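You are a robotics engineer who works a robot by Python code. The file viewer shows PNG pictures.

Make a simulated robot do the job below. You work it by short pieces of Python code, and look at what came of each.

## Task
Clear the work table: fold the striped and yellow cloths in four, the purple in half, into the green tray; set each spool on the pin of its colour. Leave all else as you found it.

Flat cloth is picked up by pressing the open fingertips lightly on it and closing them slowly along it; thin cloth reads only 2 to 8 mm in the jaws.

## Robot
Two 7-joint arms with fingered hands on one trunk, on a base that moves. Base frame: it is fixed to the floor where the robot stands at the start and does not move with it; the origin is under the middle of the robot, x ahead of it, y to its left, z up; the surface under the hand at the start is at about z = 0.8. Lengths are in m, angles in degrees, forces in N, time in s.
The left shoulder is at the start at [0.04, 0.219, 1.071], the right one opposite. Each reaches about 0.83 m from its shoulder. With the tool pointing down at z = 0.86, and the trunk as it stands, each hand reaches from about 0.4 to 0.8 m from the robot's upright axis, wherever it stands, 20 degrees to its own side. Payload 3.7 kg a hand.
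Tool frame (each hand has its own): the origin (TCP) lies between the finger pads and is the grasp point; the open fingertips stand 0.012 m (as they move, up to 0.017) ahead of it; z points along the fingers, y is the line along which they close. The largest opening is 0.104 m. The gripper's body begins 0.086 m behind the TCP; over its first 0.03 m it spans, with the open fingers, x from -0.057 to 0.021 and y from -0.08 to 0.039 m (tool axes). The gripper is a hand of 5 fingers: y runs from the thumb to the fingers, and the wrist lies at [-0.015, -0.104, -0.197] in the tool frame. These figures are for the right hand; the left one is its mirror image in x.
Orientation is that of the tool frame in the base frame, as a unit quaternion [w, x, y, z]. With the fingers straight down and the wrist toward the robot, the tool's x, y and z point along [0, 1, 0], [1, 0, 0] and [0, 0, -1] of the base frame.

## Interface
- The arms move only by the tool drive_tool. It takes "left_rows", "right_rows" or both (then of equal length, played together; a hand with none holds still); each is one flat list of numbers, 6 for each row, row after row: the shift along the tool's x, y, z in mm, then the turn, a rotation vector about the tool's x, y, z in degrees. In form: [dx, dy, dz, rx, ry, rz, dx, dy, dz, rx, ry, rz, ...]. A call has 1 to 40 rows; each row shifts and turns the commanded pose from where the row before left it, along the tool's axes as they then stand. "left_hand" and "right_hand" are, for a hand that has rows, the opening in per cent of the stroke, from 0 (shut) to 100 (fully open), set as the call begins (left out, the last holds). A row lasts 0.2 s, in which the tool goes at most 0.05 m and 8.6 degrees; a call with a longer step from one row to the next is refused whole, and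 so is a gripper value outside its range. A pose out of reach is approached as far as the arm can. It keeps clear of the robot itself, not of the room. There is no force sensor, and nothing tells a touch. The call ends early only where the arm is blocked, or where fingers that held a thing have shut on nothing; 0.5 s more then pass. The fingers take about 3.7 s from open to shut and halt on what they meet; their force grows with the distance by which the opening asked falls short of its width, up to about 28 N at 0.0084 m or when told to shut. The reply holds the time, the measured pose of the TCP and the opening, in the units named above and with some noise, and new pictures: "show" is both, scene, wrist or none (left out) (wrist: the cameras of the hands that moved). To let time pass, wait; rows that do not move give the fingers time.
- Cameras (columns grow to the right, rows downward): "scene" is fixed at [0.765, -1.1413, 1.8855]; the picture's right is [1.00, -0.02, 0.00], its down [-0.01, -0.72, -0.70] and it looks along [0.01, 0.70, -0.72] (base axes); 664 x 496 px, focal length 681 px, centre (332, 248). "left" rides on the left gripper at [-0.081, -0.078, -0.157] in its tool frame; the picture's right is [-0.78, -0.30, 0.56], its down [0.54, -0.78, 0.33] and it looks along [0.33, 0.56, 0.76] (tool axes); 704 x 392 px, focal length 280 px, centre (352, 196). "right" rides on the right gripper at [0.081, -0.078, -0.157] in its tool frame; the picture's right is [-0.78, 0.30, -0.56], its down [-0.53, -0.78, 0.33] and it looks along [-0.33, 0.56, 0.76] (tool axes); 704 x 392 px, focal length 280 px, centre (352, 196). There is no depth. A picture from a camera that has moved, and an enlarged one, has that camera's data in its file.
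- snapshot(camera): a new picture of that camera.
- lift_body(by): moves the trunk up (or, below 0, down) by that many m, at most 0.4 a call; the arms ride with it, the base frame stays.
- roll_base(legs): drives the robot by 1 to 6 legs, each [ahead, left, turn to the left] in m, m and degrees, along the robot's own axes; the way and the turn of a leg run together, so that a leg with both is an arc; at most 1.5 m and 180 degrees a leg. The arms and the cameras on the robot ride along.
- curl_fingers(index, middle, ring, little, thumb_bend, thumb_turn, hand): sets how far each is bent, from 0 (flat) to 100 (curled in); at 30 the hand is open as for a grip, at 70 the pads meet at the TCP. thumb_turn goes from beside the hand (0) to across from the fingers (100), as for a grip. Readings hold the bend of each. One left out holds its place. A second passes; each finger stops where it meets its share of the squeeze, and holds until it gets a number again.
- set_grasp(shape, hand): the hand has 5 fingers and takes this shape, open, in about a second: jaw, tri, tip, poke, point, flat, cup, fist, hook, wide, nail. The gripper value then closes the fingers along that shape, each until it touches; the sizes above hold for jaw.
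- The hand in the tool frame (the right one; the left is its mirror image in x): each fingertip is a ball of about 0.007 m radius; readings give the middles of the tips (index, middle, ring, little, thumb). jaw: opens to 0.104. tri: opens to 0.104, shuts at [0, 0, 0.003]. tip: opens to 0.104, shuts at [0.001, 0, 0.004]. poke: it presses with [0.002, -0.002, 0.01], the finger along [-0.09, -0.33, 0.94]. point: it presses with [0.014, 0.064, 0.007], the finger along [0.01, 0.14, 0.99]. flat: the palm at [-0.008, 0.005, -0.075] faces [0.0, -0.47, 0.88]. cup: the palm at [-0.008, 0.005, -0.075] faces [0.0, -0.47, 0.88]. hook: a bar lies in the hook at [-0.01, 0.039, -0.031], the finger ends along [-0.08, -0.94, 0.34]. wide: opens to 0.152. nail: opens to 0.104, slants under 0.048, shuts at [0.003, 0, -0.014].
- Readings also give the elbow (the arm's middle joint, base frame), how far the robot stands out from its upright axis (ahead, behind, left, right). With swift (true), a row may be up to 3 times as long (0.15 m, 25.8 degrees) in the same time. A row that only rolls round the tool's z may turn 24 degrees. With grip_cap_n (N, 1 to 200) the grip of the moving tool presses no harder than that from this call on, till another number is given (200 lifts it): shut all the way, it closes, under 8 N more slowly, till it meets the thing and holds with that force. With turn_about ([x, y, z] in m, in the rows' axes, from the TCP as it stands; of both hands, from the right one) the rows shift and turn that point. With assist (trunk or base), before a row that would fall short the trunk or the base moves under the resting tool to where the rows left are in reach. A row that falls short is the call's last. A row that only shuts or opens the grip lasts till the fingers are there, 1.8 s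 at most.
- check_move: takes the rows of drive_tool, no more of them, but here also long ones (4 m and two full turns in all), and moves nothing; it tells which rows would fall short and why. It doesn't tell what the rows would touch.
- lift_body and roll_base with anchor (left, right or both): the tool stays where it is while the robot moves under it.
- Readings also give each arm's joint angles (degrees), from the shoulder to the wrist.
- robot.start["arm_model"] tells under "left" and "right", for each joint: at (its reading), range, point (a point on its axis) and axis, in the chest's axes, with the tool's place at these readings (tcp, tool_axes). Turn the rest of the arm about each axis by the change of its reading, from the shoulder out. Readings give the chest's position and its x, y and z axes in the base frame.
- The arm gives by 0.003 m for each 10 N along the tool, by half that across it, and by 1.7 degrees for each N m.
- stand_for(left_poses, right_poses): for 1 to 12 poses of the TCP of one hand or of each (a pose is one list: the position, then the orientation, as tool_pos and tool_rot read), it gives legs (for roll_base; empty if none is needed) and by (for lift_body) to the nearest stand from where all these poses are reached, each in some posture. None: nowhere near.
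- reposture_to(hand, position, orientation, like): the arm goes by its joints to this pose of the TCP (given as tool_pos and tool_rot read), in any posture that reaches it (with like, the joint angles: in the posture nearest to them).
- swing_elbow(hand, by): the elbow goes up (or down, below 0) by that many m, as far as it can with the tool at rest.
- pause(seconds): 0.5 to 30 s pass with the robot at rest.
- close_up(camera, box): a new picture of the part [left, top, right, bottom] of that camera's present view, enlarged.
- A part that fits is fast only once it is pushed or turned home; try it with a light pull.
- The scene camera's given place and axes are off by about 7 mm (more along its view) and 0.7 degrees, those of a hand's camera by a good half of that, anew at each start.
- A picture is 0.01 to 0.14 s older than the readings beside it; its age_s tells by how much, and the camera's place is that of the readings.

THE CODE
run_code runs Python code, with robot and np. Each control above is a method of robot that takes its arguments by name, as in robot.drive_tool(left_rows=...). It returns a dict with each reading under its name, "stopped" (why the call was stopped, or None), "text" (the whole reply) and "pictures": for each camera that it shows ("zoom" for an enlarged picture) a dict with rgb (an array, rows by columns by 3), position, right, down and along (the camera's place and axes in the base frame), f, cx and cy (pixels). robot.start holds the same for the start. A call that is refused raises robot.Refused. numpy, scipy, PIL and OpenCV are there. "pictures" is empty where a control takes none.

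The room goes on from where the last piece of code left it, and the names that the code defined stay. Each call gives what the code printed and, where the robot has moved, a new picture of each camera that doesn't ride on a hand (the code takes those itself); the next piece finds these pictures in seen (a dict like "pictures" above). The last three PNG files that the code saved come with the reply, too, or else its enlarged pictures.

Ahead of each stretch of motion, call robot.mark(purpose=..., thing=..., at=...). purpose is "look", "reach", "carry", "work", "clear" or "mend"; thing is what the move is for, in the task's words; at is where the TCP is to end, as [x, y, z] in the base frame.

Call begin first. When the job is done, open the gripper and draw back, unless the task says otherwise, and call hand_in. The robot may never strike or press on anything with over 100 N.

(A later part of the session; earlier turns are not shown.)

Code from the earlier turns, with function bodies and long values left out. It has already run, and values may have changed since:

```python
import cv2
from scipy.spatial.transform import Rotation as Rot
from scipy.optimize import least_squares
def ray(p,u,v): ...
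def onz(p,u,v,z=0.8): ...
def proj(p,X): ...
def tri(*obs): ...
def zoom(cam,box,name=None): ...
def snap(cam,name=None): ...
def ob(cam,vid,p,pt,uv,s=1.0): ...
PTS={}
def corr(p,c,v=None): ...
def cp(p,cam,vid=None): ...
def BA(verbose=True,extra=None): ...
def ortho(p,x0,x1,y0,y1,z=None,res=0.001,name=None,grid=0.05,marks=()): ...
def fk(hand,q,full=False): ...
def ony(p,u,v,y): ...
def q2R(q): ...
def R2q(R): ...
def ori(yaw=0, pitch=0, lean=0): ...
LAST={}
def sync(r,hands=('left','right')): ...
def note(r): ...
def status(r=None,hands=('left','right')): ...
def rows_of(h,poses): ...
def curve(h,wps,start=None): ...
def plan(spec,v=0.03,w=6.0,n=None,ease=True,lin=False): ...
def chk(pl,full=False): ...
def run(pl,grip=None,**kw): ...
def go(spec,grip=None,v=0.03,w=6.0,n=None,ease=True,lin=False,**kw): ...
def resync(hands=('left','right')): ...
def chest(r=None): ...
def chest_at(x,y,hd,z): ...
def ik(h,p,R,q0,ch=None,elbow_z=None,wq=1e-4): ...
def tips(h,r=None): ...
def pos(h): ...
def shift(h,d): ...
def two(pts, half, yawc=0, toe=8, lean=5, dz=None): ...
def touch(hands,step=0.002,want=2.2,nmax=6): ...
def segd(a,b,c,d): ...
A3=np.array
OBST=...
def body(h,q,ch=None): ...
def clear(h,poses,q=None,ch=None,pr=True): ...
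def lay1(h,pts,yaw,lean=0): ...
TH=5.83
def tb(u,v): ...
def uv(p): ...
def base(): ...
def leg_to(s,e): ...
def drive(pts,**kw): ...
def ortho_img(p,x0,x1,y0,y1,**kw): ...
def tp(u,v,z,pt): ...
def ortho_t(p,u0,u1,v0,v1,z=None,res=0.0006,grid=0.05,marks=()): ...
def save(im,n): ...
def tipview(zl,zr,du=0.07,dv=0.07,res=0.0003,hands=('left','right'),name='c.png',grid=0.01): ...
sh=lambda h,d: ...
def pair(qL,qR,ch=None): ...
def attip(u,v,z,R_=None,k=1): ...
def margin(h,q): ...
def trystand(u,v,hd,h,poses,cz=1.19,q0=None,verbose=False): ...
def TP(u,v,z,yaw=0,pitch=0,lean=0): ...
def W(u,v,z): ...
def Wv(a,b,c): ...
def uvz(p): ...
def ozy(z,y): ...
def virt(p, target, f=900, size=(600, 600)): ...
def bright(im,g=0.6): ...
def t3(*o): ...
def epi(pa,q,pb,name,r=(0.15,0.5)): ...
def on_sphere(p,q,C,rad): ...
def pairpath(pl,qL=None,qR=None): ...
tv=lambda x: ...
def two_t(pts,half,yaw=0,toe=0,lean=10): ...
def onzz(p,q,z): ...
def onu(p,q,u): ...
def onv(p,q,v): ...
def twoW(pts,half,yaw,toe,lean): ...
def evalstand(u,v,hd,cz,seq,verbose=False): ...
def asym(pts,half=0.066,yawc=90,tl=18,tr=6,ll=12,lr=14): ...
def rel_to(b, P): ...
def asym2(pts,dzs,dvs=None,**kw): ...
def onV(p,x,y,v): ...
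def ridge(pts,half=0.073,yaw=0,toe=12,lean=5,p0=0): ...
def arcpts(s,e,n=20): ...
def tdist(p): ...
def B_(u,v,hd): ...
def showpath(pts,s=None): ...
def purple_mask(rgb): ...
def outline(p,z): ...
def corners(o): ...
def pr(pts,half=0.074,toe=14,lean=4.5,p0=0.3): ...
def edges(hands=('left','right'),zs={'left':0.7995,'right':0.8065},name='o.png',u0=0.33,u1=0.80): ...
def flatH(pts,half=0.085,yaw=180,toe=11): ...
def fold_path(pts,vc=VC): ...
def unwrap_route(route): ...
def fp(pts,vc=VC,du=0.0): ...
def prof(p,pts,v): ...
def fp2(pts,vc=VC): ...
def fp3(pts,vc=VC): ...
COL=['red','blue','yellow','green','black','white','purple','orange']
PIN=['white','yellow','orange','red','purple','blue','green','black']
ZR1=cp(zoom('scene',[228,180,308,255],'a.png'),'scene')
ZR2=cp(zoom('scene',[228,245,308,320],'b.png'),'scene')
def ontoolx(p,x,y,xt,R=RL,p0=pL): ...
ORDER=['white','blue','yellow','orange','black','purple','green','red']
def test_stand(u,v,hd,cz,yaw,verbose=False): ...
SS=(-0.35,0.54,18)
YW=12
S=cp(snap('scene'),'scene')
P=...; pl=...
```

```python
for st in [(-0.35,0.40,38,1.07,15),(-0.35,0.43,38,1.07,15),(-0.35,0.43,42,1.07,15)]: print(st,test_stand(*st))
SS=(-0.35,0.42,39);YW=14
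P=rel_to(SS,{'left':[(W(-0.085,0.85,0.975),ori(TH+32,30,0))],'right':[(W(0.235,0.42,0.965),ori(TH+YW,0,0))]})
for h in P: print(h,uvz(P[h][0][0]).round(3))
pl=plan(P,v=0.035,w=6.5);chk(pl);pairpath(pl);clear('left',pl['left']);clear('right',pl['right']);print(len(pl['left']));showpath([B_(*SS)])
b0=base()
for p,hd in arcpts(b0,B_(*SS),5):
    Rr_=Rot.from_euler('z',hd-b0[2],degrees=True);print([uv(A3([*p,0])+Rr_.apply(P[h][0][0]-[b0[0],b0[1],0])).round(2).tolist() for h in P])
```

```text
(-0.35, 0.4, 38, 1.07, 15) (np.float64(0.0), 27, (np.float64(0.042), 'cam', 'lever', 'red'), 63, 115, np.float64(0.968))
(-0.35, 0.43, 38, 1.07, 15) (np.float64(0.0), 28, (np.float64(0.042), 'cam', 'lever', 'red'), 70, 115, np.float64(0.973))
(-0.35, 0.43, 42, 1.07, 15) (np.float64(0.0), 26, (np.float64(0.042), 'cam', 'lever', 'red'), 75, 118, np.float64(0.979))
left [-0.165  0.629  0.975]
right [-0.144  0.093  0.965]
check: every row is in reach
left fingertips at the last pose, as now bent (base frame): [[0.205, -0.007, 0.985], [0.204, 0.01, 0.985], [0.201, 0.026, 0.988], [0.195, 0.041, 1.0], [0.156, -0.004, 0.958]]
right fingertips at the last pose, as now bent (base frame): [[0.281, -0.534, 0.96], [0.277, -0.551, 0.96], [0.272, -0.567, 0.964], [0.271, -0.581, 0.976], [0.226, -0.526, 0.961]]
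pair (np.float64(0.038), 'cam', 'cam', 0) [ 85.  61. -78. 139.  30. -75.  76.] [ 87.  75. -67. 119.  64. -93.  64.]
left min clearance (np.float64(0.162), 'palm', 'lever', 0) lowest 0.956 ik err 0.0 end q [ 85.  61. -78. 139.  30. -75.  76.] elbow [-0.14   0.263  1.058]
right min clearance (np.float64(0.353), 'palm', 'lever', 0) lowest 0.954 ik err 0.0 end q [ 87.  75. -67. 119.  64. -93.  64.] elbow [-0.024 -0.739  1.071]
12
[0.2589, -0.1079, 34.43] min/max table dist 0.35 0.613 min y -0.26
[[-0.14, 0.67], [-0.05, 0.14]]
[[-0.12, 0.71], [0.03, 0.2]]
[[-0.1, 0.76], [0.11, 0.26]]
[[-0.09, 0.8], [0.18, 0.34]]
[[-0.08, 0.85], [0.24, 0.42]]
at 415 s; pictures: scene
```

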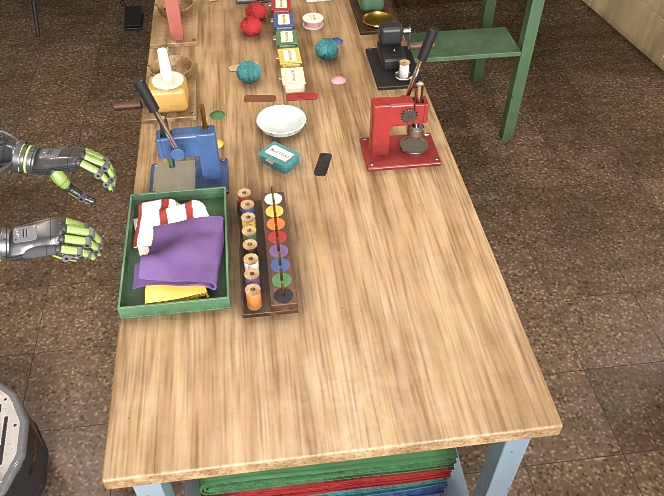

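```python
SS=(-0.35,0.43,37)
P=rel_to(SS,{'left':[(W(-0.065,0.85,0.98),ori(TH+32,26,0))],'right':[(W(0.24,0.425,0.965),ori(TH+YW,0,0))]})
pl=plan(P,v=0.035,w=6.5);chk(pl);clear('left',pl['left'])
robot.mark(purpose='reach',thing='white spool',at=[float(x) for x in PTS['sp_white']-[0,0,0.005]])
r=run(pl)
r=drive([B_(*SS)])
r=note(robot.set_grasp(shape='tri',hand='right'));status();print(uv(base()),base()[2]-TH,uvz(pos('left')),uvz(pos('right')));print(r['right_fingertips'])
l=snap('left');r_=snap('right','b.png')
zs_=cp(zoom('scene',[160,140,330,330],'a.png'),'scene')
```

```text
check: every row is in reach
left fingertips at the last pose, as now bent (base frame): [[0.21, -0.009, 0.988], [0.208, 0.008, 0.988], [0.205, 0.024, 0.991], [0.2, 0.039, 1.003], [0.159, -0.008, 0.965]]
right fingertips at the last pose, as now bent (base frame): [[0.293, -0.522, 0.96], [0.289, -0.539, 0.96], [0.285, -0.555, 0.964], [0.284, -0.569, 0.976], [0.238, -0.516, 0.961]]
left min clearance (np.float64(0.162), 'palm', 'lever', 0) lowest 0.957 ik err 0.0 end q [ 88.  57. -78. 136.  37. -80.  75.] elbow [-0.122  0.255  1.067]
[[0.2639, -0.0937, 32.43]]
t 422.4 stopped None base [0.0183, -0.223, 41.8] chest z 1.0693
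  left [0.2677 0.2197 0.9792] err mm [-0.5 -0.3  0.3] deg [0. 0. 0.] w 0.0392 bend [55.0, 55.0, 55.0, 55.0, 56.0, 100.0] 
     q [87.4, 57.5, -76.9, 136.3, 36.5, -79.9, 75.1] elbow [-0.1289, 0.2829, 1.0662]
  right [ 0.6069 -0.1789  0.9648] err mm [-0.6 -0.5  0.8] deg [ 0.1 -0.1 -0. ] w 0.1036 bend [31.0, 30.0, 94.0, 93.0, 30.0, 98.0] 
     q [85.9, 72.2, -66.4, 116.7, 64.0, -92.3, 62.3] elbow [0.4799, -0.503, 1.07]
[-0.3469  0.4252] 35.97 [-0.0538  0.8403  0.9792] [0.2431 0.4093 0.9648]
[[0.0089, 0.058, 0.0035], [-0.0087, 0.0583, 0.0035], [-0.0248, -0.0064, -0.0535], [-0.036, -0.0093, -0.0574], [-0.0002, -0.0596, 0.002]]
at 422 s; pictures: scene, b.png, a.png
```

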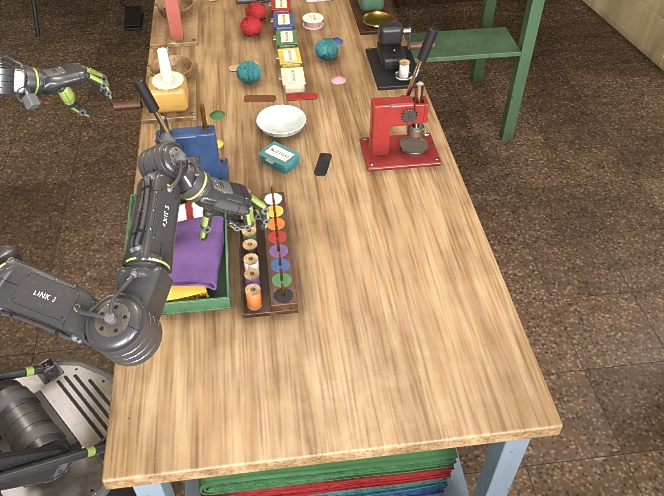

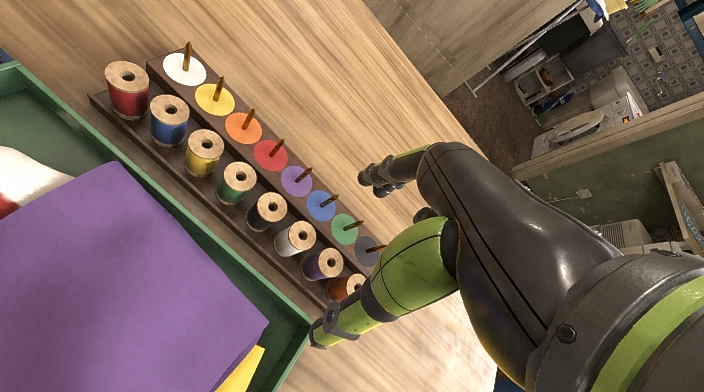

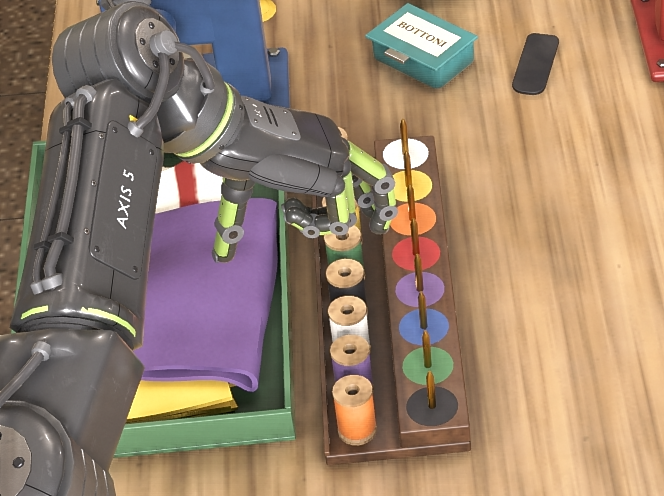

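```python
from scipy.ndimage import map_coordinates, gaussian_filter
PINP={c_:W(0.331,0.6298-i*0.04208,0.829) for i,c_ in enumerate(PIN)}
def circ(C,rad,n=72,ax=None):
    a=np.linspace(0,2*np.pi,n,endpoint=False);e=np.stack([np.cos(a),np.sin(a),0*a],1)
    if ax is not None: e=Rot.align_vectors([ax],[[0,0,1]])[0].apply(e)
    return C+rad*e
def find_edges(p,img,C,rad,rng,n=72,ax=None):
    q=proj(p,circ(C,rad,n,ax));t=np.roll(q,-1,0)-np.roll(q,1,0);nn=np.stack([t[:,1],-t[:,0]],1);nn/=np.linalg.norm(nn,axis=1)[:,None]
    s=np.arange(-rng,rng+.01,0.25);X=q[:,None,:]+nn[:,None,:]*s[None,:,None]
    v=np.stack([map_coordinates(img[...,k],[X[...,1]-.5,X[...,0]-.5],order=1,mode='nearest') for k in range(3)],-1)
    g=np.linalg.norm(np.gradient(v,axis=1),axis=-1)*4
    gw=g*np.exp(-0.5*(s/(rng*0.9))**2)[None]
    k=np.clip(gw.argmax(1),1,len(s)-2);i=np.arange(n);a,b,c=g[i,k-1],g[i,k],g[i,k+1];den=a-2*b+c
    d=np.where(den<-1e-6,np.clip(0.5*(a-c)/np.where(den<-1e-6,den,-1),-1,1),0)
    E=q+nn*(s[k]+0.25*d)[:,None];H,Wd=img.shape[:2]
    ok=(b>6)&(q[:,0]>rng)&(q[:,0]<Wd-rng)&(q[:,1]>rng)&(q[:,1]<H-rng)&(k>1)&(k<len(s)-2)
    return E,nn,ok
def moved(p,x):
    Rr=Rot.from_rotvec(x[3:6]);q=dict(p);q['position']=A3(p['position'])+x[:3]
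    for k in('right','down','along'): q[k]=Rr.apply(A3(p[k]))
    return q
RD=0.0195;RS=0.0152;RH=0.0053
def overlay(p,cs,name=None,k=1):
    im=cv2.resize(p['rgb'],None,fx=k,fy=k,interpolation=cv2.INTER_CUBIC) if k!=1 else p['rgb'].copy()
    for C,rad,*ax in cs:
        for x,y in proj(p,circ(C,rad,36 if rad>0.008 else (12 if rad>0.001 else 1),ax[0] if ax else None))*k:
            if 0<=x<im.shape[1] and 0<=y<im.shape[0]: cv2.circle(im,(int(x),int(y)),1,(0,255,255),-1)
    if name: save(im,name)
    return im
p1=cp(zoom('right',[70,30,400,310]),'right')
overlay(p1,[(PINP[c_],RD) for c_ in PIN]+[(PTS['sp_'+c_],RS) for c_ in COL]+[(PINP[c_]+[0,0,0.0394],0) for c_ in PIN],'o.png',2);print(p1['f'])
```

```text
392.4
at 422 s; pictures: o.png
```

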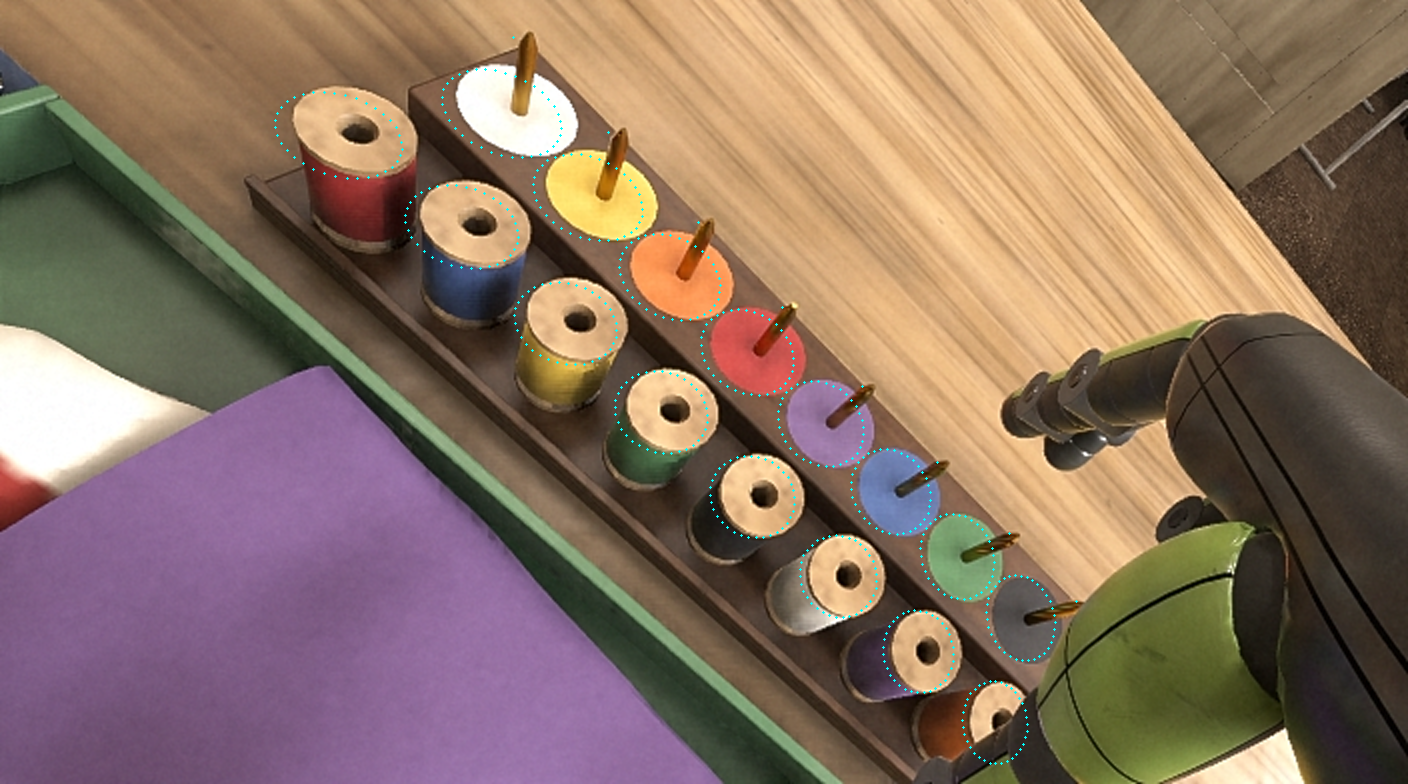

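```python
PINP={c_:W(0.331,0.6296-i*0.042,0.829) for i,c_ in enumerate(PIN)}
SP={c_:PTS['sp_'+c_].copy() for c_ in COL}
def prep(p): return gaussian_filter(p['rgb'].astype(float),(0.7,0.7,0))
def resid(p,C,rad,E,nn,ok,ax=None):
    return ((proj(p,circ(C,rad,len(E),ax))-E)*nn).sum(1)[ok]
pics=[p1,ZR1,ZR2];imgs=[prep(p) for p in pics];scale=[1.0,1.6,1.6]
x=np.concatenate([np.zeros(6),np.zeros(6),np.zeros(16),[0.856,RD,RS,RH]])
def unp(x):
    ps=[moved(p1,x[:6]),moved(ZR1,x[6:12]),moved(ZR2,x[6:12])]
    sp={c_:A3([*(SP[c_][:2]+x[12+2*i:14+2*i]),x[28]]) for i,c_ in enumerate(COL)}
    cs=[(PINP[c_],x[29]) for c_ in PIN]+[(sp[c_],x[30]) for c_ in COL]+[(sp[c_],x[31]) for c_ in COL]
    return ps,sp,cs
for it,rng in enumerate([10,6,4,3,2,2]):
    ps,sp_,cs=unp(x);n=8 if it==0 else (16 if it<3 else 24)
    Es=[[find_edges(p,im,C,rad,rng*s) for C,rad in cs[:n]] for p,im,s in zip(ps,imgs,scale)]
    def f(x):
        ps,sp_,cs=unp(x);r=[resid(p,C,rad,*e)/s for p,EE,s in zip(ps,Es,scale) for (C,rad),e in zip(cs,EE)]
        return np.concatenate(r+[x[:3]/0.01,x[3:6]/0.02,x[6:9]/0.005,x[9:12]/0.002,x[12:28]/0.004,[(x[28]-0.856)/0.003,(x[29]-RD)/0.002,(x[30]-RS)/0.002,(x[31]-RH)/0.002]])
    s=least_squares(f,x,loss='cauchy',f_scale=max(0.4,rng/5),x_scale=0.005);x=s.x
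    print(it,np.median(np.abs(s.fun)).round(3),(x[:3]*1000).round(1),np.degrees(x[3:6]).round(2),(x[6:9]*1000).round(1),x[28:].round(4))
ps,sp_,cs=unp(x)
for c_ in COL: print(c_,uvz(sp_[c_]).round(4))
tipsP=[(PINP[c_]+[0,0,0.0394],0) for c_ in PIN]
overlay(ps[0],cs+tipsP,'o.png',2);save(np.hstack([overlay(ps[1],cs+tipsP),overlay(ps[2],cs+tipsP)]),'a.png')
```

```text
0 0.189 [-3.1 -1.3 -3.8] [ 0.12 -0.28  0.91] [2.4 0.5 0.5] [0.856  0.02   0.0152 0.0053]
1 0.318 [-4.8  0.3 -4.3] [-0.06 -0.54  0.75] [1.6 0.7 2.1] [0.8556 0.0201 0.0154 0.0053]
2 0.221 [-3.4  1.3 -3.3] [-0.21 -0.26  0.69] [2.3 0.5 1.3] [0.8562 0.0201 0.0152 0.0053]
3 0.16 [-1.7  1.7 -2.2] [-0.26  0.08  0.68] [ 5.2  0.7 -0.7] [0.8567 0.02   0.0151 0.0052]
4 0.14 [-1.   1.8 -1.8] [-0.28  0.21  0.68] [ 6.9  0.8 -1.1] [0.8569 0.02   0.015  0.0053]
5 0.134 [-1.   1.7 -1.8] [-0.27  0.21  0.68] [ 6.8  0.8 -1.2] [0.8569 0.02   0.015  0.0053]
red [0.2667 0.6279 0.8569]
blue [0.2719 0.5876 0.8569]
yellow [0.2719 0.5456 0.8569]
green [0.2719 0.5036 0.8569]
black [0.2719 0.4617 0.8569]
white [0.2719 0.4197 0.8569]
purple [0.2719 0.3777 0.8569]
orange [0.2719 0.3356 0.8569]
at 422 s; pictures: o.png, a.png
```

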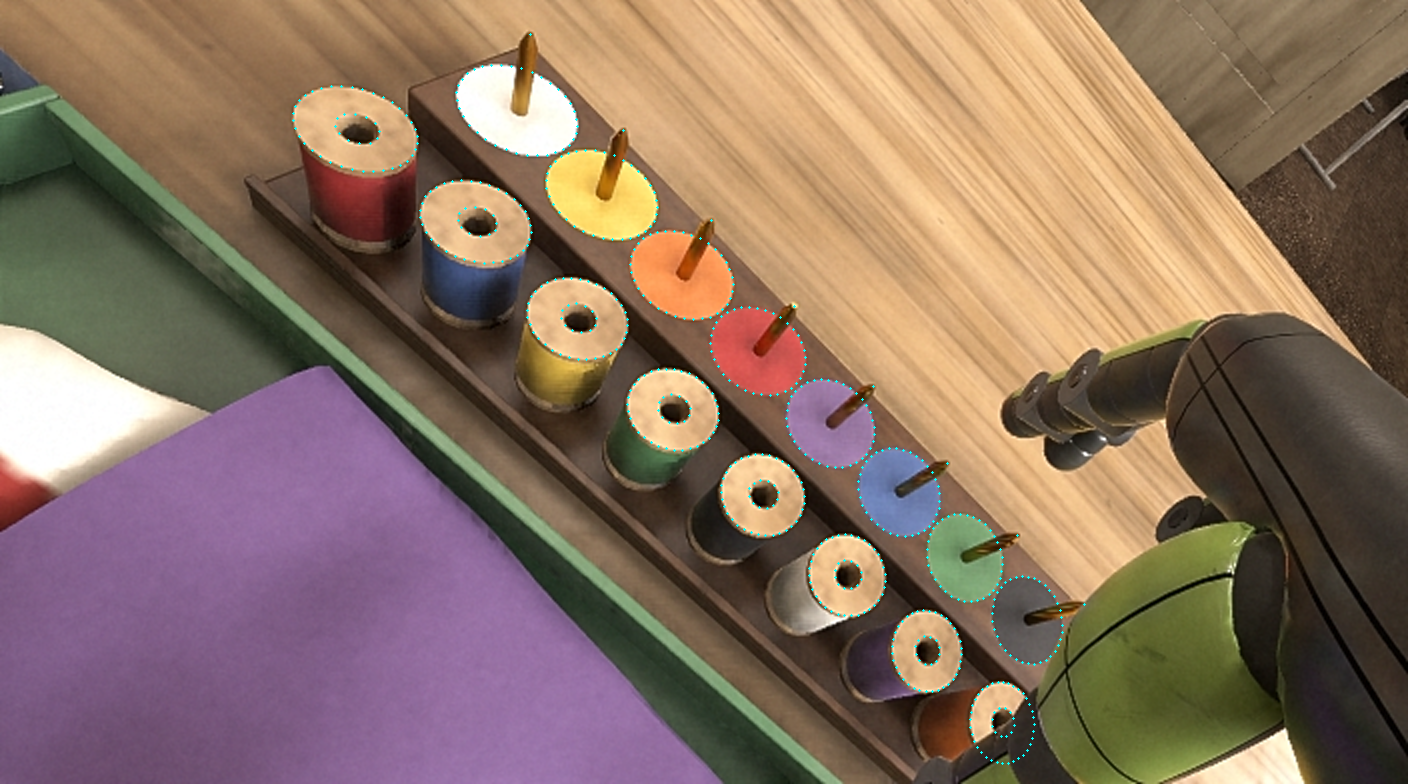

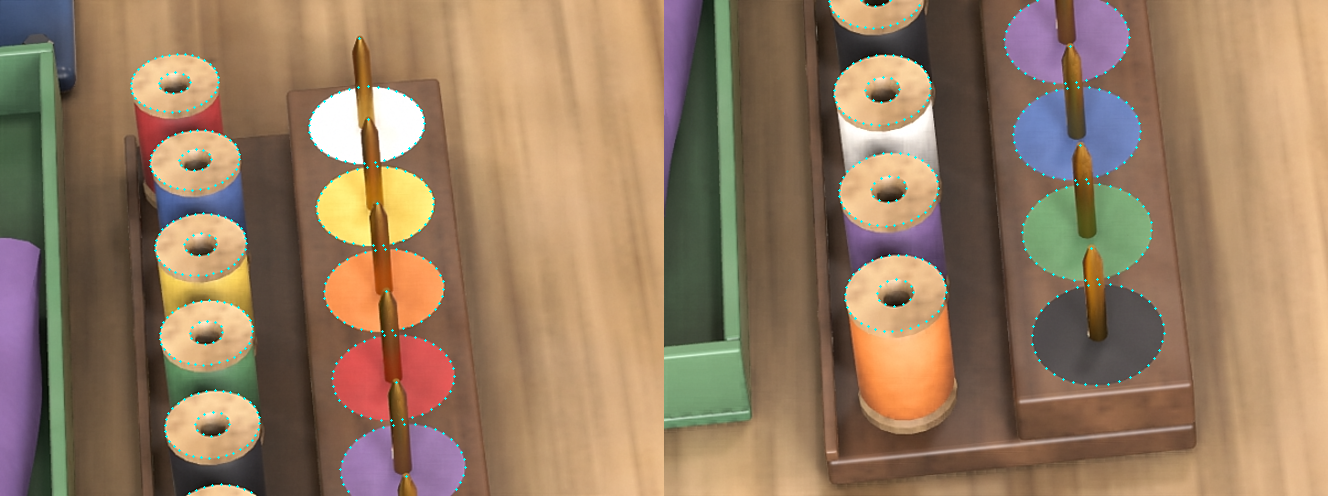

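```python
SP.update(sp_);RD,RS,RH=0.020,0.015,0.0053;HS=0.048;SCORR=x[6:12].copy();XC=x[:6].copy()
LOC={c_:SP[c_].copy() for c_ in COL}      # top centre of each spool that stands free
FILLED=set()
def rackfit(p,x0,skip=(),rngs=(5,3,2,1.5),show=None):
    img=prep(p);k=max(1,p['f']/392.)
    cs=[(PINP[c_],RD) for c_ in PIN if c_ not in FILLED]+[(LOC[c_],r_) for c_ in COL if c_ not in skip and c_ not in FILLED for r_ in(RS,RH)]
    x=A3(x0,float).copy()
    for rng in rngs:
        q=moved(p,x);Es=[find_edges(q,img,C,rad,rng*k) for C,rad in cs]
        f=lambda y:np.concatenate([resid(moved(p,y),C,rad,*e)/k for (C,rad),e in zip(cs,Es)]+[(y[:3]-x0[:3])/0.003,(y[3:]-x0[3:])/0.006])
        s=least_squares(f,x,loss='cauchy',f_scale=max(0.3,rng/6),x_scale=0.005);x=s.x
    q=moved(p,x)
    if show: overlay(q,cs,show,2)
    return q,x,(int((np.abs(s.fun)<0.4).sum()),len(s.fun))
def trueT(p,x):
    t=pos('right');return A3(p['position'])+x[:3]+Rot.from_rotvec(x[3:]).apply(t-A3(p['position']))
OG=ori(TH+YW,0,0)
off=trueT(p1,XC)-pos('right');print('true-told',off*1000)
g=SP['white'].copy();g[2]=0.888
robot.mark(purpose='reach',thing='white spool',at=[float(x) for x in SP['white']-[0,0,0.005]])
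pl=plan({'right':[(g-off+Wv(-0.004,0,0.025),OG),(g-off,OG)]},n=10)
r=run(pl,grip={'right':38});status(hands=['right']);print(r['right_fingertips'])
p2=cp(snap('right','b.png'),'right');q2,XC,inl=rackfit(p2,XC,show='o.png');print(inl,XC[:3]*1000,np.degrees(XC[3:]),'true-told',(trueT(p2,XC)-pos('right'))*1000)
zf=cp(zoom('right',[290,150,430,310]),'right');im=zf['rgb'].copy()
for t in tips('right')[[0,1,4]]:
    a=proj(zf,t);cv2.circle(im,(int(a[0]),int(a[1])),int(zf['f']*0.007/((t-zf['position'])@zf['along'])),(0,255,255),1)
zs_=moved(cp(zoom('scene',[215,215,295,285]),'scene'),SCORR);im2=zs_['rgb'].copy();d_=trueT(p2,XC)-pos('right')
for t in tips('right')[[0,1,4]]+d_:
    a=proj(zs_,t);cv2.circle(im2,(int(a[0]),int(a[1])),int(zs_['f']*0.007/((t-zs_['position'])@zs_['along'])),(0,255,255),1)
save(np.hstack([np.pad(im,((0,104),(0,0),(0,0))),im2]),'a.png')
```

```text
true-told [-0.9824  2.1876 -1.9768]
t 424.8 stopped None base [0.0182, -0.223, 41.8] chest z 1.0693
  right [ 0.6348 -0.1683  0.89  ] err mm [-0.7 -0.4  0. ] deg [-0.2 -0.  -0. ] w 0.0385 bend [55.0, 55.0, 95.0, 96.0, 56.0, 100.0] 
     q [76.4, 71.8, -70.3, 112.6, 55.9, -80.3, 62.6] elbow [0.4801, -0.502, 1.0489]
[[0.0086, 0.0277, 0.0038], [-0.0089, 0.0266, 0.0046], [-0.0254, -0.0069, -0.0564], [-0.0364, -0.0079, -0.0631], [0.0001, -0.0277, 0.0036]]
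(1325, 1535) [-1.2014  1.2401 -2.0973] [-0.2937  0.2795  0.7068] true-told [-1.362   1.7092 -2.3496]
at 425 s; pictures: scene, b.png, o.png, a.png
```

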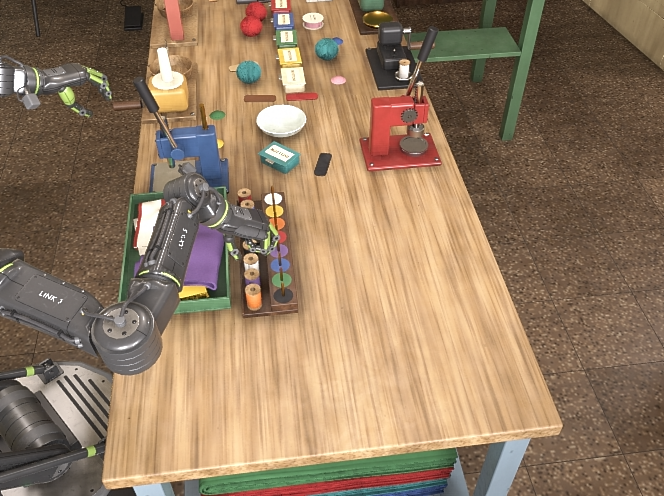

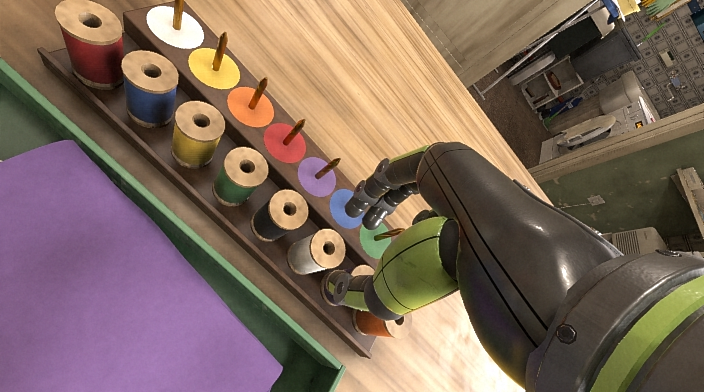

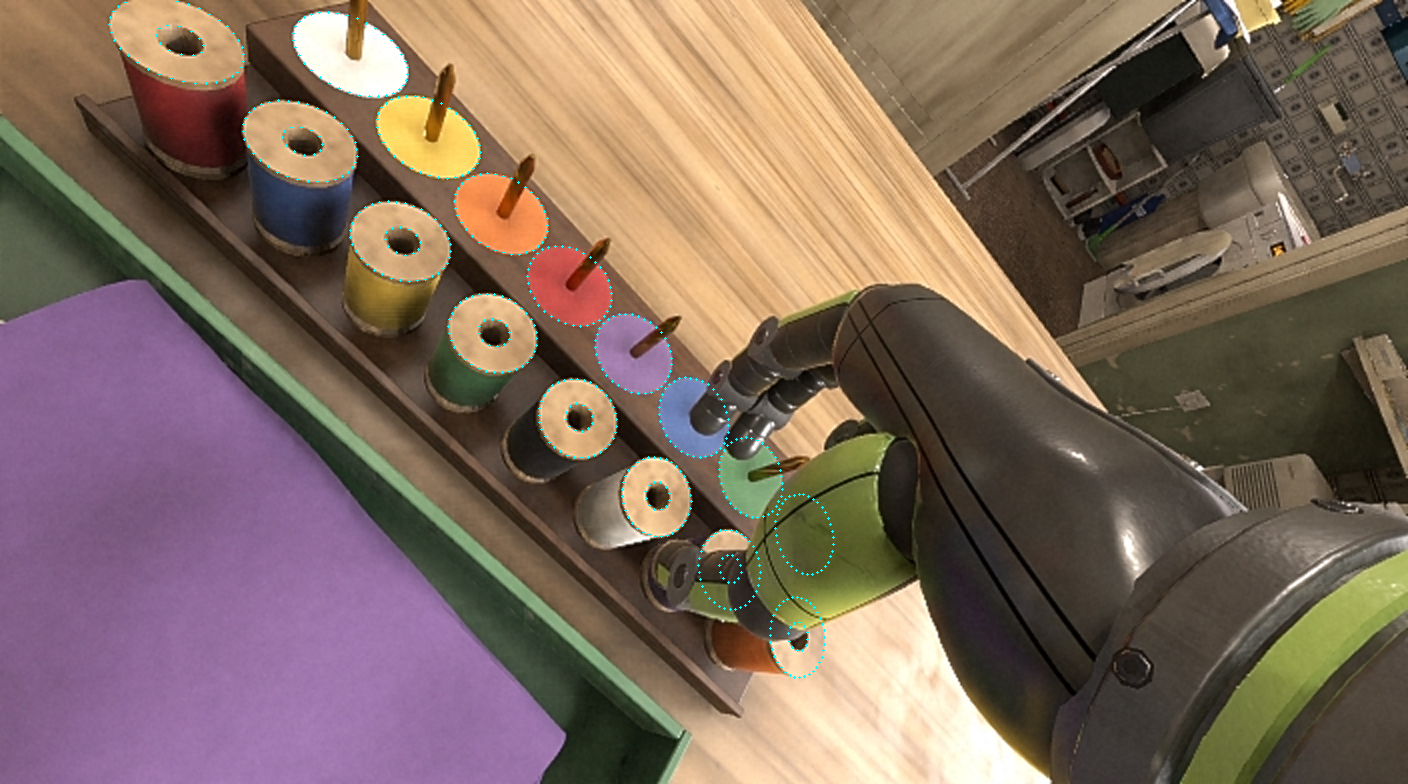

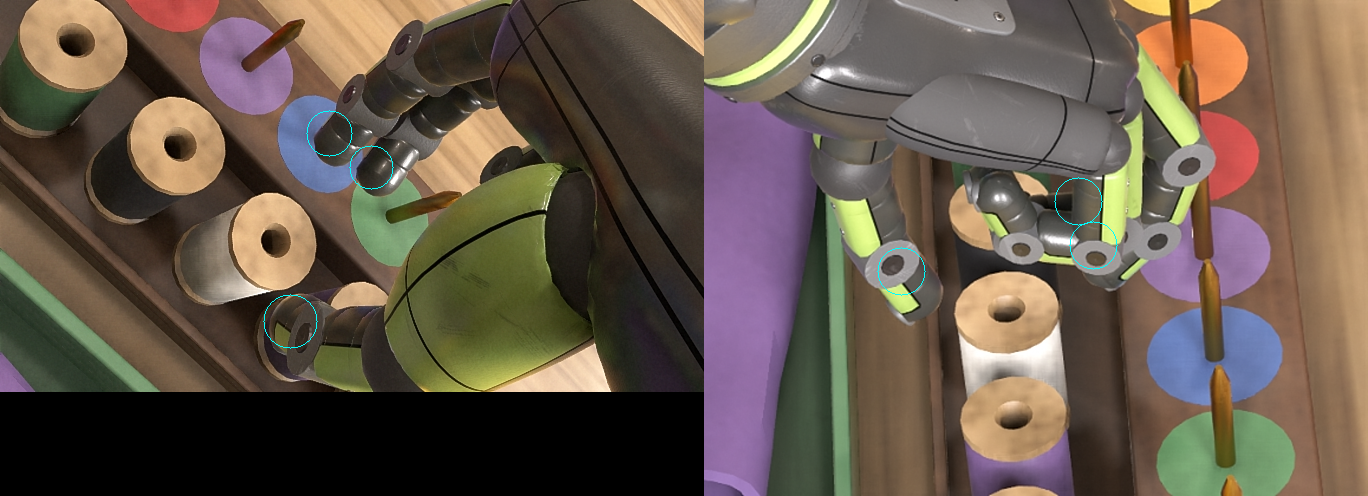

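```python
zf=moved(cp(zoom('right',[305,190,415,308]),'right'),XC);zs_=moved(cp(zoom('scene',[220,235,285,268]),'scene'),SCORR)
save(cv2.resize(zf['rgb'],None,fx=2,fy=2,interpolation=cv2.INTER_CUBIC),'a.png');save(cv2.resize(zs_['rgb'],None,fx=2,fy=2,interpolation=cv2.INTER_CUBIC),'b.png')
print([ (2*proj(zf,t+d_)).round() for t in tips('right')[[0,1,4]]],[ (2*proj(zs_,t+d_)).round() for t in tips('right')[[0,1,4]]],zf['f'],zs_['f'])
```

```text
[array([647.,  96.]), array([759., 189.]), array([533., 605.])] [array([838., 332.]), array([880., 457.]), array([326., 532.])] 931.2 6960.5
at 425 s; pictures: a.png, b.png
```

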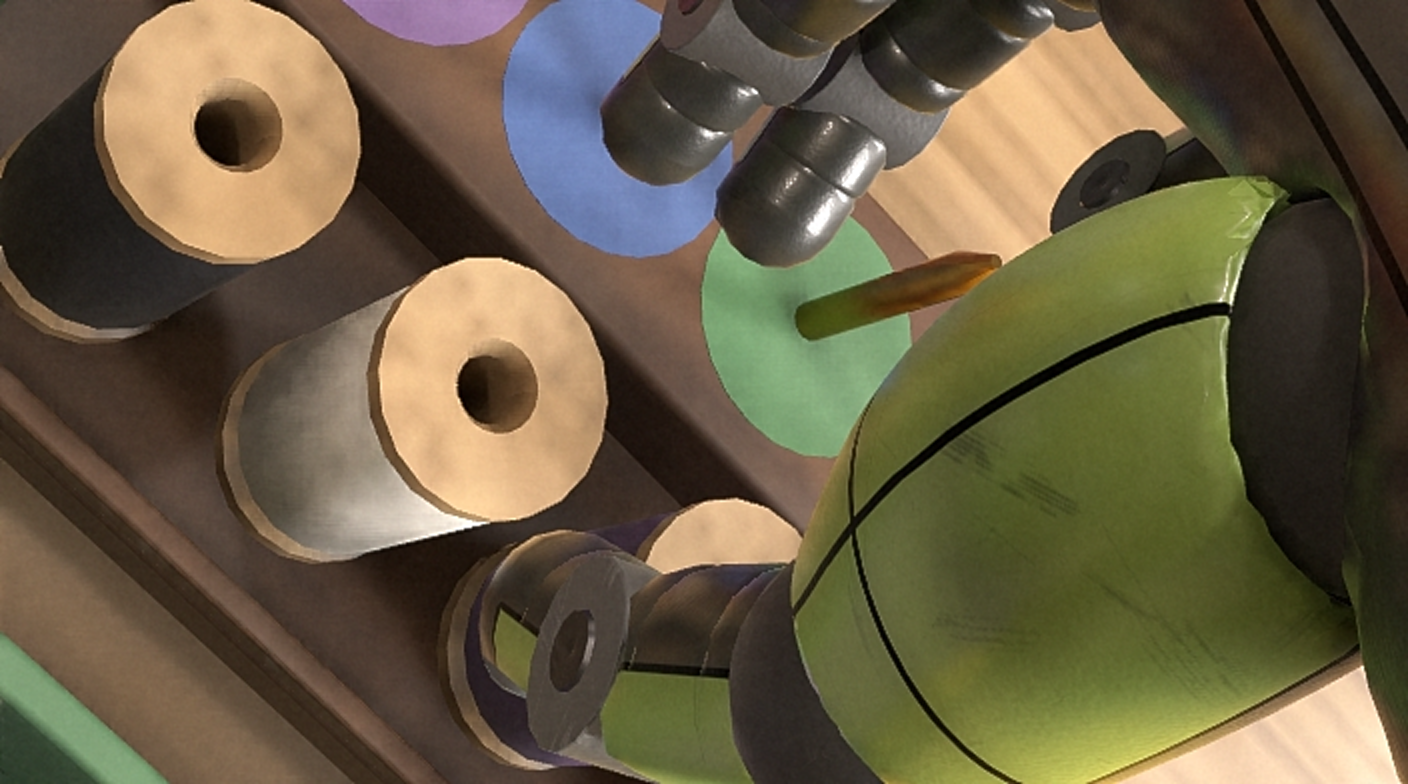

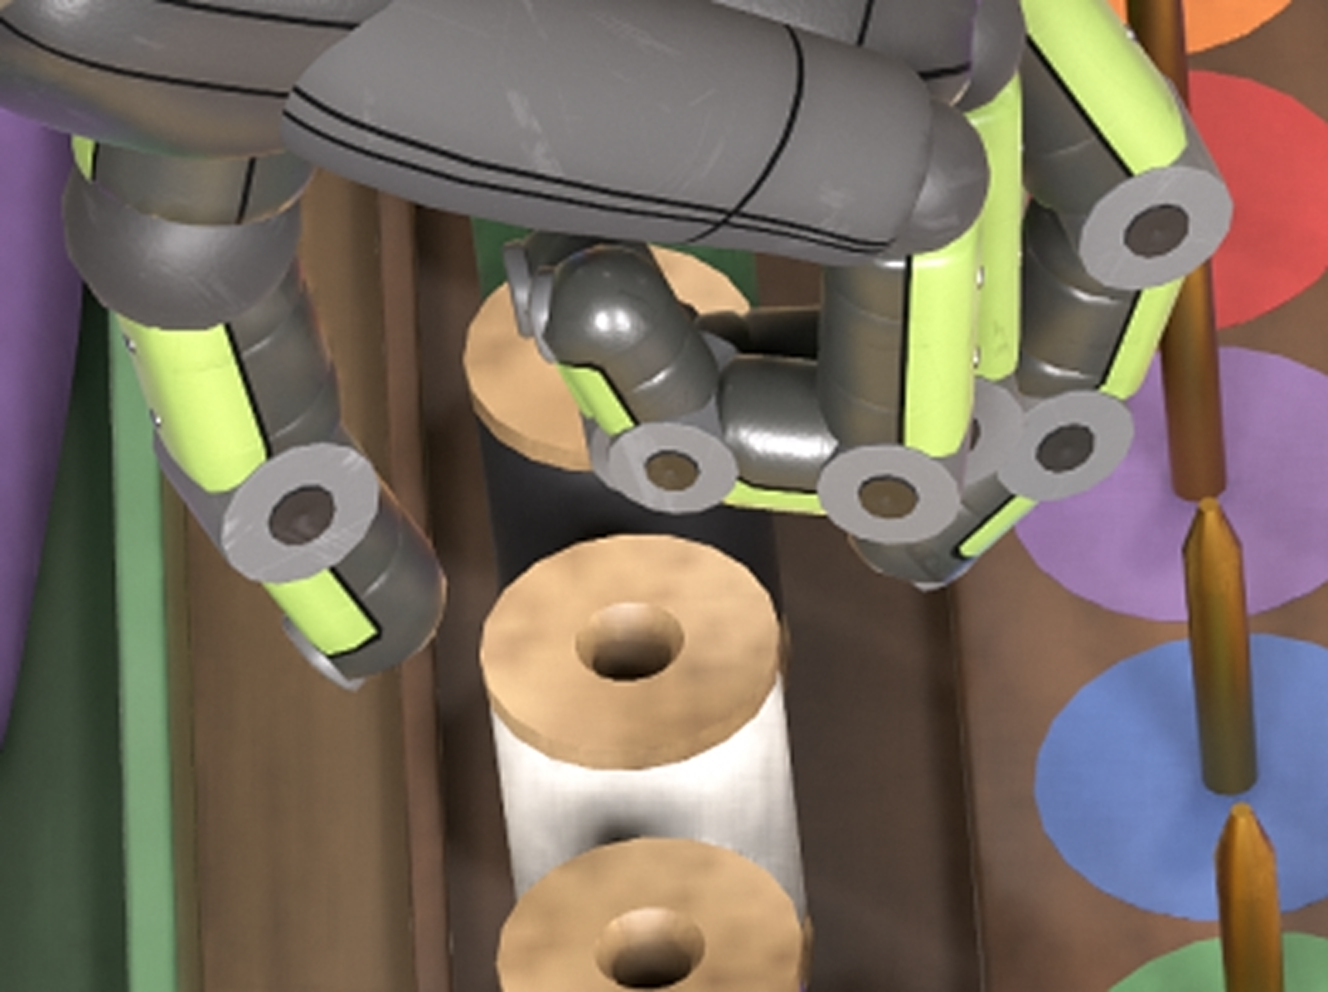

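```python
T_=tips('right');ds=[]
for i,a,b in[(1,(778,205),(915,515)),(4,(556,612),(365,598))]:
    X,e=tri((zf,a[0]/2,a[1]/2),(zs_,b[0]/2,b[1]/2));ds.append(X-T_[i]);print(i,uvz(X).round(4),e,'true-told (u,v,z) mm',((uvz(X)-uvz(T_[i]))*1000).round(1))
dT=np.mean(ds,0);DM=OG.inv().apply(dT-d_);print('extra in tool axes',DM*1000, 'off',dT*1000)
print('TCP true',uvz(pos('right')+dT),'spool',uvz(SP['white']))
```

```text
1 [0.3019 0.4121 0.8793] [0.0002, 0.0002] true-told (u,v,z) mm [ 1.9 -2.7 -6.1]
4 [0.2472 0.4078 0.879 ] [0.0001, 0.0001] true-told (u,v,z) mm [ 2.1 -2.7 -7.4]
extra in tool axes [-5.1346  2.0153  4.4187] off [ 2.2756 -2.4373 -6.7682]
TCP true [0.274  0.4144 0.8832] spool [0.2719 0.4197 0.8569]
at 425 s; pictures: none, as the robot has not moved
```

```python
OFF=dT.copy();HEAD=OG.apply([0,1,0])
def grasp_pt(c_): 
    g=LOC[c_]-0.0014*HEAD-[0,0,0.0095];return g-OFF
g=grasp_pt('white');print(g,uvz(g))
r=go({'right':[(g+[0,0,0.018],OG),(g,OG)]},n=4)
zb=moved(cp(zoom('scene',[215,235,295,295]),'scene'),SCORR)
r=go({'right':[(g,OG)]},n=4,grip={'right':0},grip_cap_n=8);status(hands=['right']);print(r['right_fingertips'])
za=moved(cp(zoom('scene',[215,235,295,295]),'scene'),SCORR)
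cs=[(LOC['white'],RS),(LOC['white'],RH),(LOC['white']-[0,0,HS],RS)]
save(np.hstack([overlay(zb,cs),overlay(za,cs)]),'a.png')
p3=cp(snap('right'),'right');q3,XC,inl=rackfit(p3,XC,skip=['white']);print(inl,XC[:3]*1000,np.degrees(XC[3:]))
zf=moved(cp(zoom('right',[290,180,420,310]),'right'),XC);overlay(zf,cs,'b.png',2);
```

```text
[ 0.6309 -0.1637  0.8542] [0.2685 0.422  0.8542]
t 428.1 stopped None base [0.0182, -0.223, 41.8] chest z 1.0693
  right [ 0.6304 -0.1641  0.8548] err mm [-0.5 -0.4  0.6] deg [-0.2 -0.  -0. ] w 0.0217 bend [61.0, 62.0, 100.0, 100.0, 62.0, 100.0] 
     q [72.1, 71.4, -72.1, 113.2, 51.6, -76.7, 66.0] elbow [0.4788, -0.5011, 1.039]
[[0.0093, 0.0185, 0.0038], [-0.0089, 0.0186, 0.0039], [-0.0248, -0.0062, -0.0636], [-0.036, -0.0056, -0.0697], [-0.0003, -0.0187, 0.0024]]
(1030, 1176) [-1.4912  0.7616 -2.1417] [-0.2502  0.2647  0.7268]
at 428 s; pictures: scene, a.png, b.png
```

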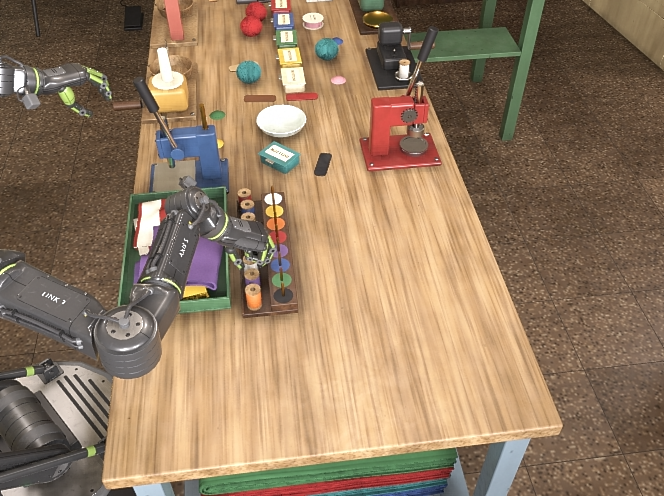

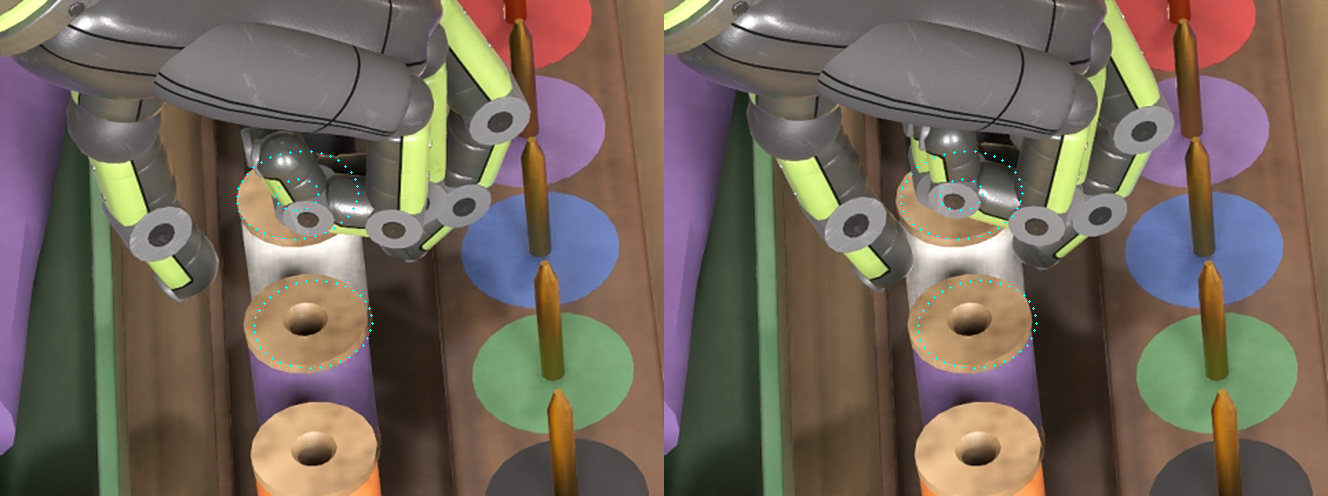

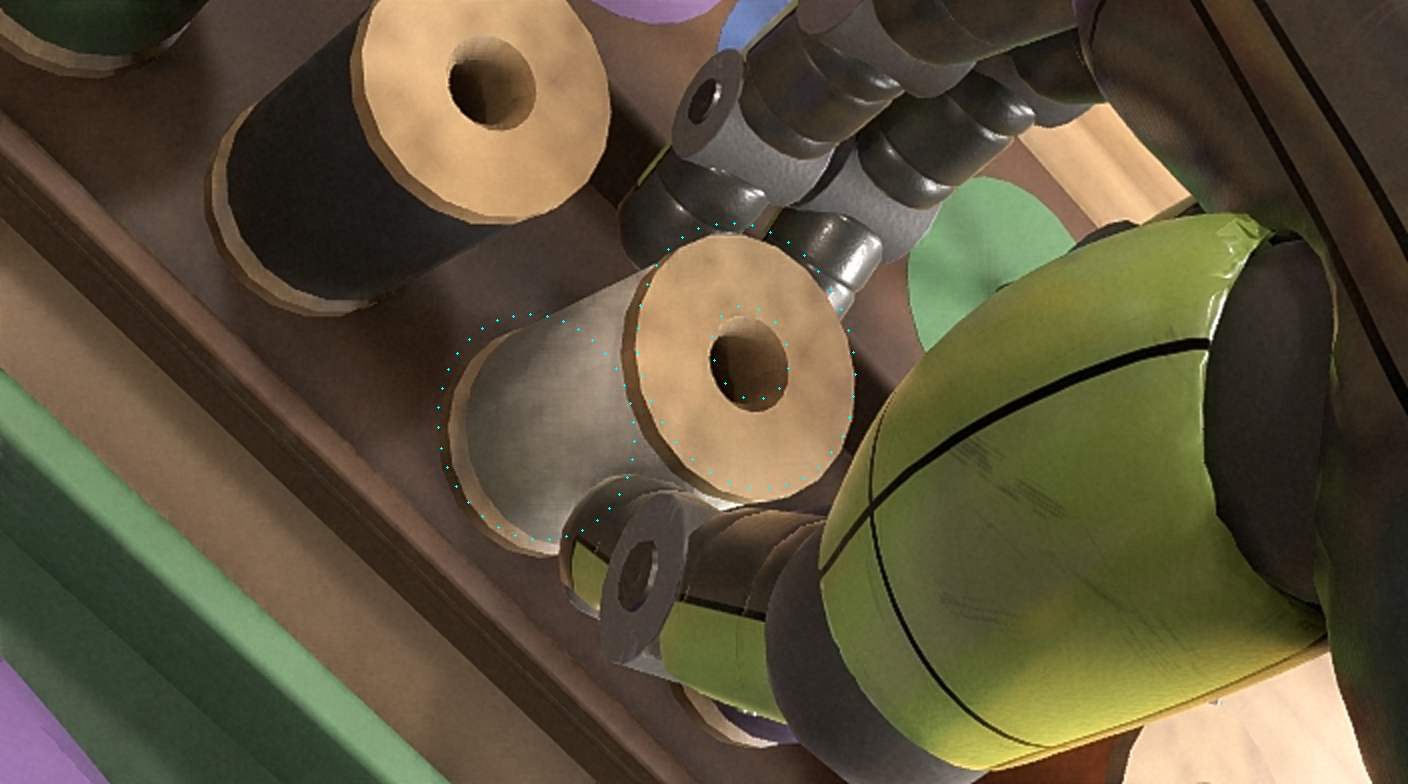

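```python
def spoolfit(p,top0,ax0=A3([0,0,1.]),rngs=(14,8,5,3,3),hs=None,fixz=0.0015,show=None,freeH=False):
    img=prep(p);k=p['f']/845.;x=np.zeros(6);hs=hs or HS
    def geo(x):
        ax=ax0+A3([x[3],x[4],0]);ax=ax/np.linalg.norm(ax);T=top0+x[:3];return T,ax,T-(hs+x[5])*ax
    for rng in rngs:
        T,ax,B=geo(x);cs=[(T,RS),(T,RH),(B,RS)];Es=[]
        w=p['position']-T;w=w-(w@ax)*ax;w/=np.linalg.norm(w)
        for j,(C,rad) in enumerate(cs):
            E,nn,ok=find_edges(p,img,C,rad,rng*k,ax=ax);side=(circ(C,1,72,ax)-C)@w
            if j==2: ok&=side>0.35
            if j==0 and rng>5: ok&=side<0.3
            Es.append((E,nn,ok))
        def f(y):
            T,ax,B=geo(y)
            return np.concatenate([resid(p,C,rad,*e,ax=ax)/k for (C,rad),e in zip([(T,RS),(T,RH),(B,RS)],Es)]+[y[:2]/0.005,[y[2]/fixz*3],y[3:5]/0.05,[y[5]/(0.003 if freeH else 1e-5)]])
        s=least_squares(f,x,loss='cauchy',f_scale=max(0.7,rng/5),x_scale=[.002,.002,.002,.03,.03,.002]);x=s.x
    T,ax,B=geo(x)
    if show is not None: show.append(overlay(p,[(T,RS,ax),(T,RH,ax),(B,RS,ax)]))
    return T,ax,B,x,(int((np.abs(s.fun)<1).sum()),len(s.fun))
zg=moved(cp(zoom('right',[215,130,345,260]),'right'),XC);sh=[]
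T,ax,B,x_,inl=spoolfit(zg,LOC['black'],freeH=True,show=sh);print('black',(x_*1000).round(1),inl)
T,ax,B,x_,inl=spoolfit(zf,LOC['white'],show=sh);print('white',(x_*1000).round(1),inl,uvz(T).round(4),uvz(B).round(4))
save(np.hstack(sh),'a.png')
```

```text
black [ 0.1 -0.1 -0.1  3.9 -1.4 -8.5] (161, 177)
white [  0.1  -1.3  -1.6 -14.9  27.2  -0. ] (159, 177) [0.2718 0.4183 0.8553] [0.2724 0.4169 0.8073]
at 428 s; pictures: a.png
```

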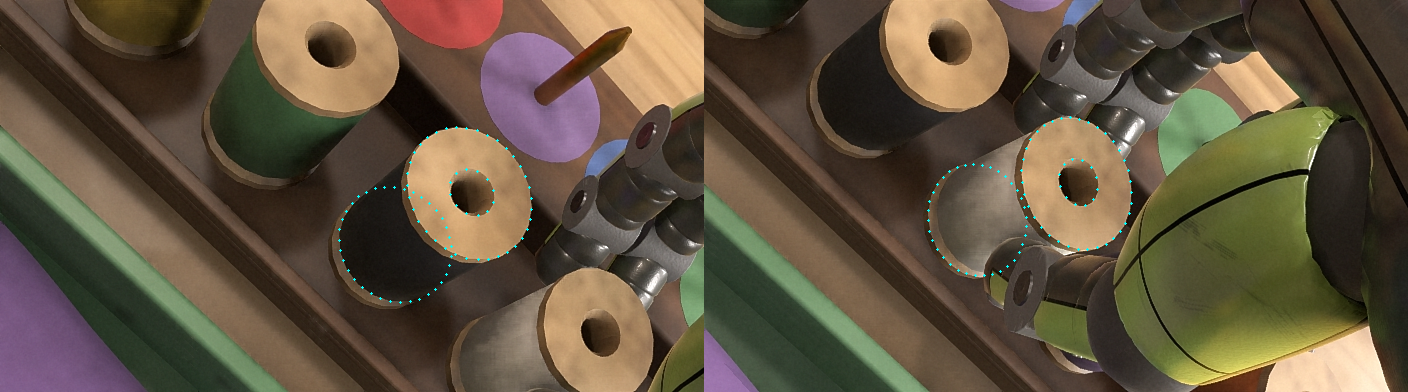

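```python
sh=[]
for c_ in('black','green'):
    T,ax,B,x_,inl=spoolfit(zg,LOC[c_],freeH=True,show=sh,rngs=(3,2,2),hs=0.047,fixz=0.0003);print(c_,(x_*1000).round(1),inl)
save(np.hstack(sh),'a.png')
for hs in(0.046,0.047):
    T,ax,B,x_,inl=spoolfit(zf,LOC['white'],hs=hs,fixz=0.0003,rngs=(9,6,4,3,2));print('white',(x_*1000).round(1),inl,uvz(T).round(4),uvz(B).round(4))
```

```text
black [ 0.  -0.  -0.   5.8 -1.5  0.2] (166, 173)
green [0.  0.  0.  1.9 1.6 0.7] (149, 154)
white [-0.8 -0.9 -0.4 -0.1 21.3 -0. ] (168, 177) [0.2711 0.4188 0.8565] [0.271  0.4178 0.8105]
white [-0.3 -1.1 -1.1 -7.6 24.3 -0. ] (164, 177) [0.2715 0.4186 0.8558] [0.2717 0.4174 0.8088]
at 428 s; pictures: a.png
```

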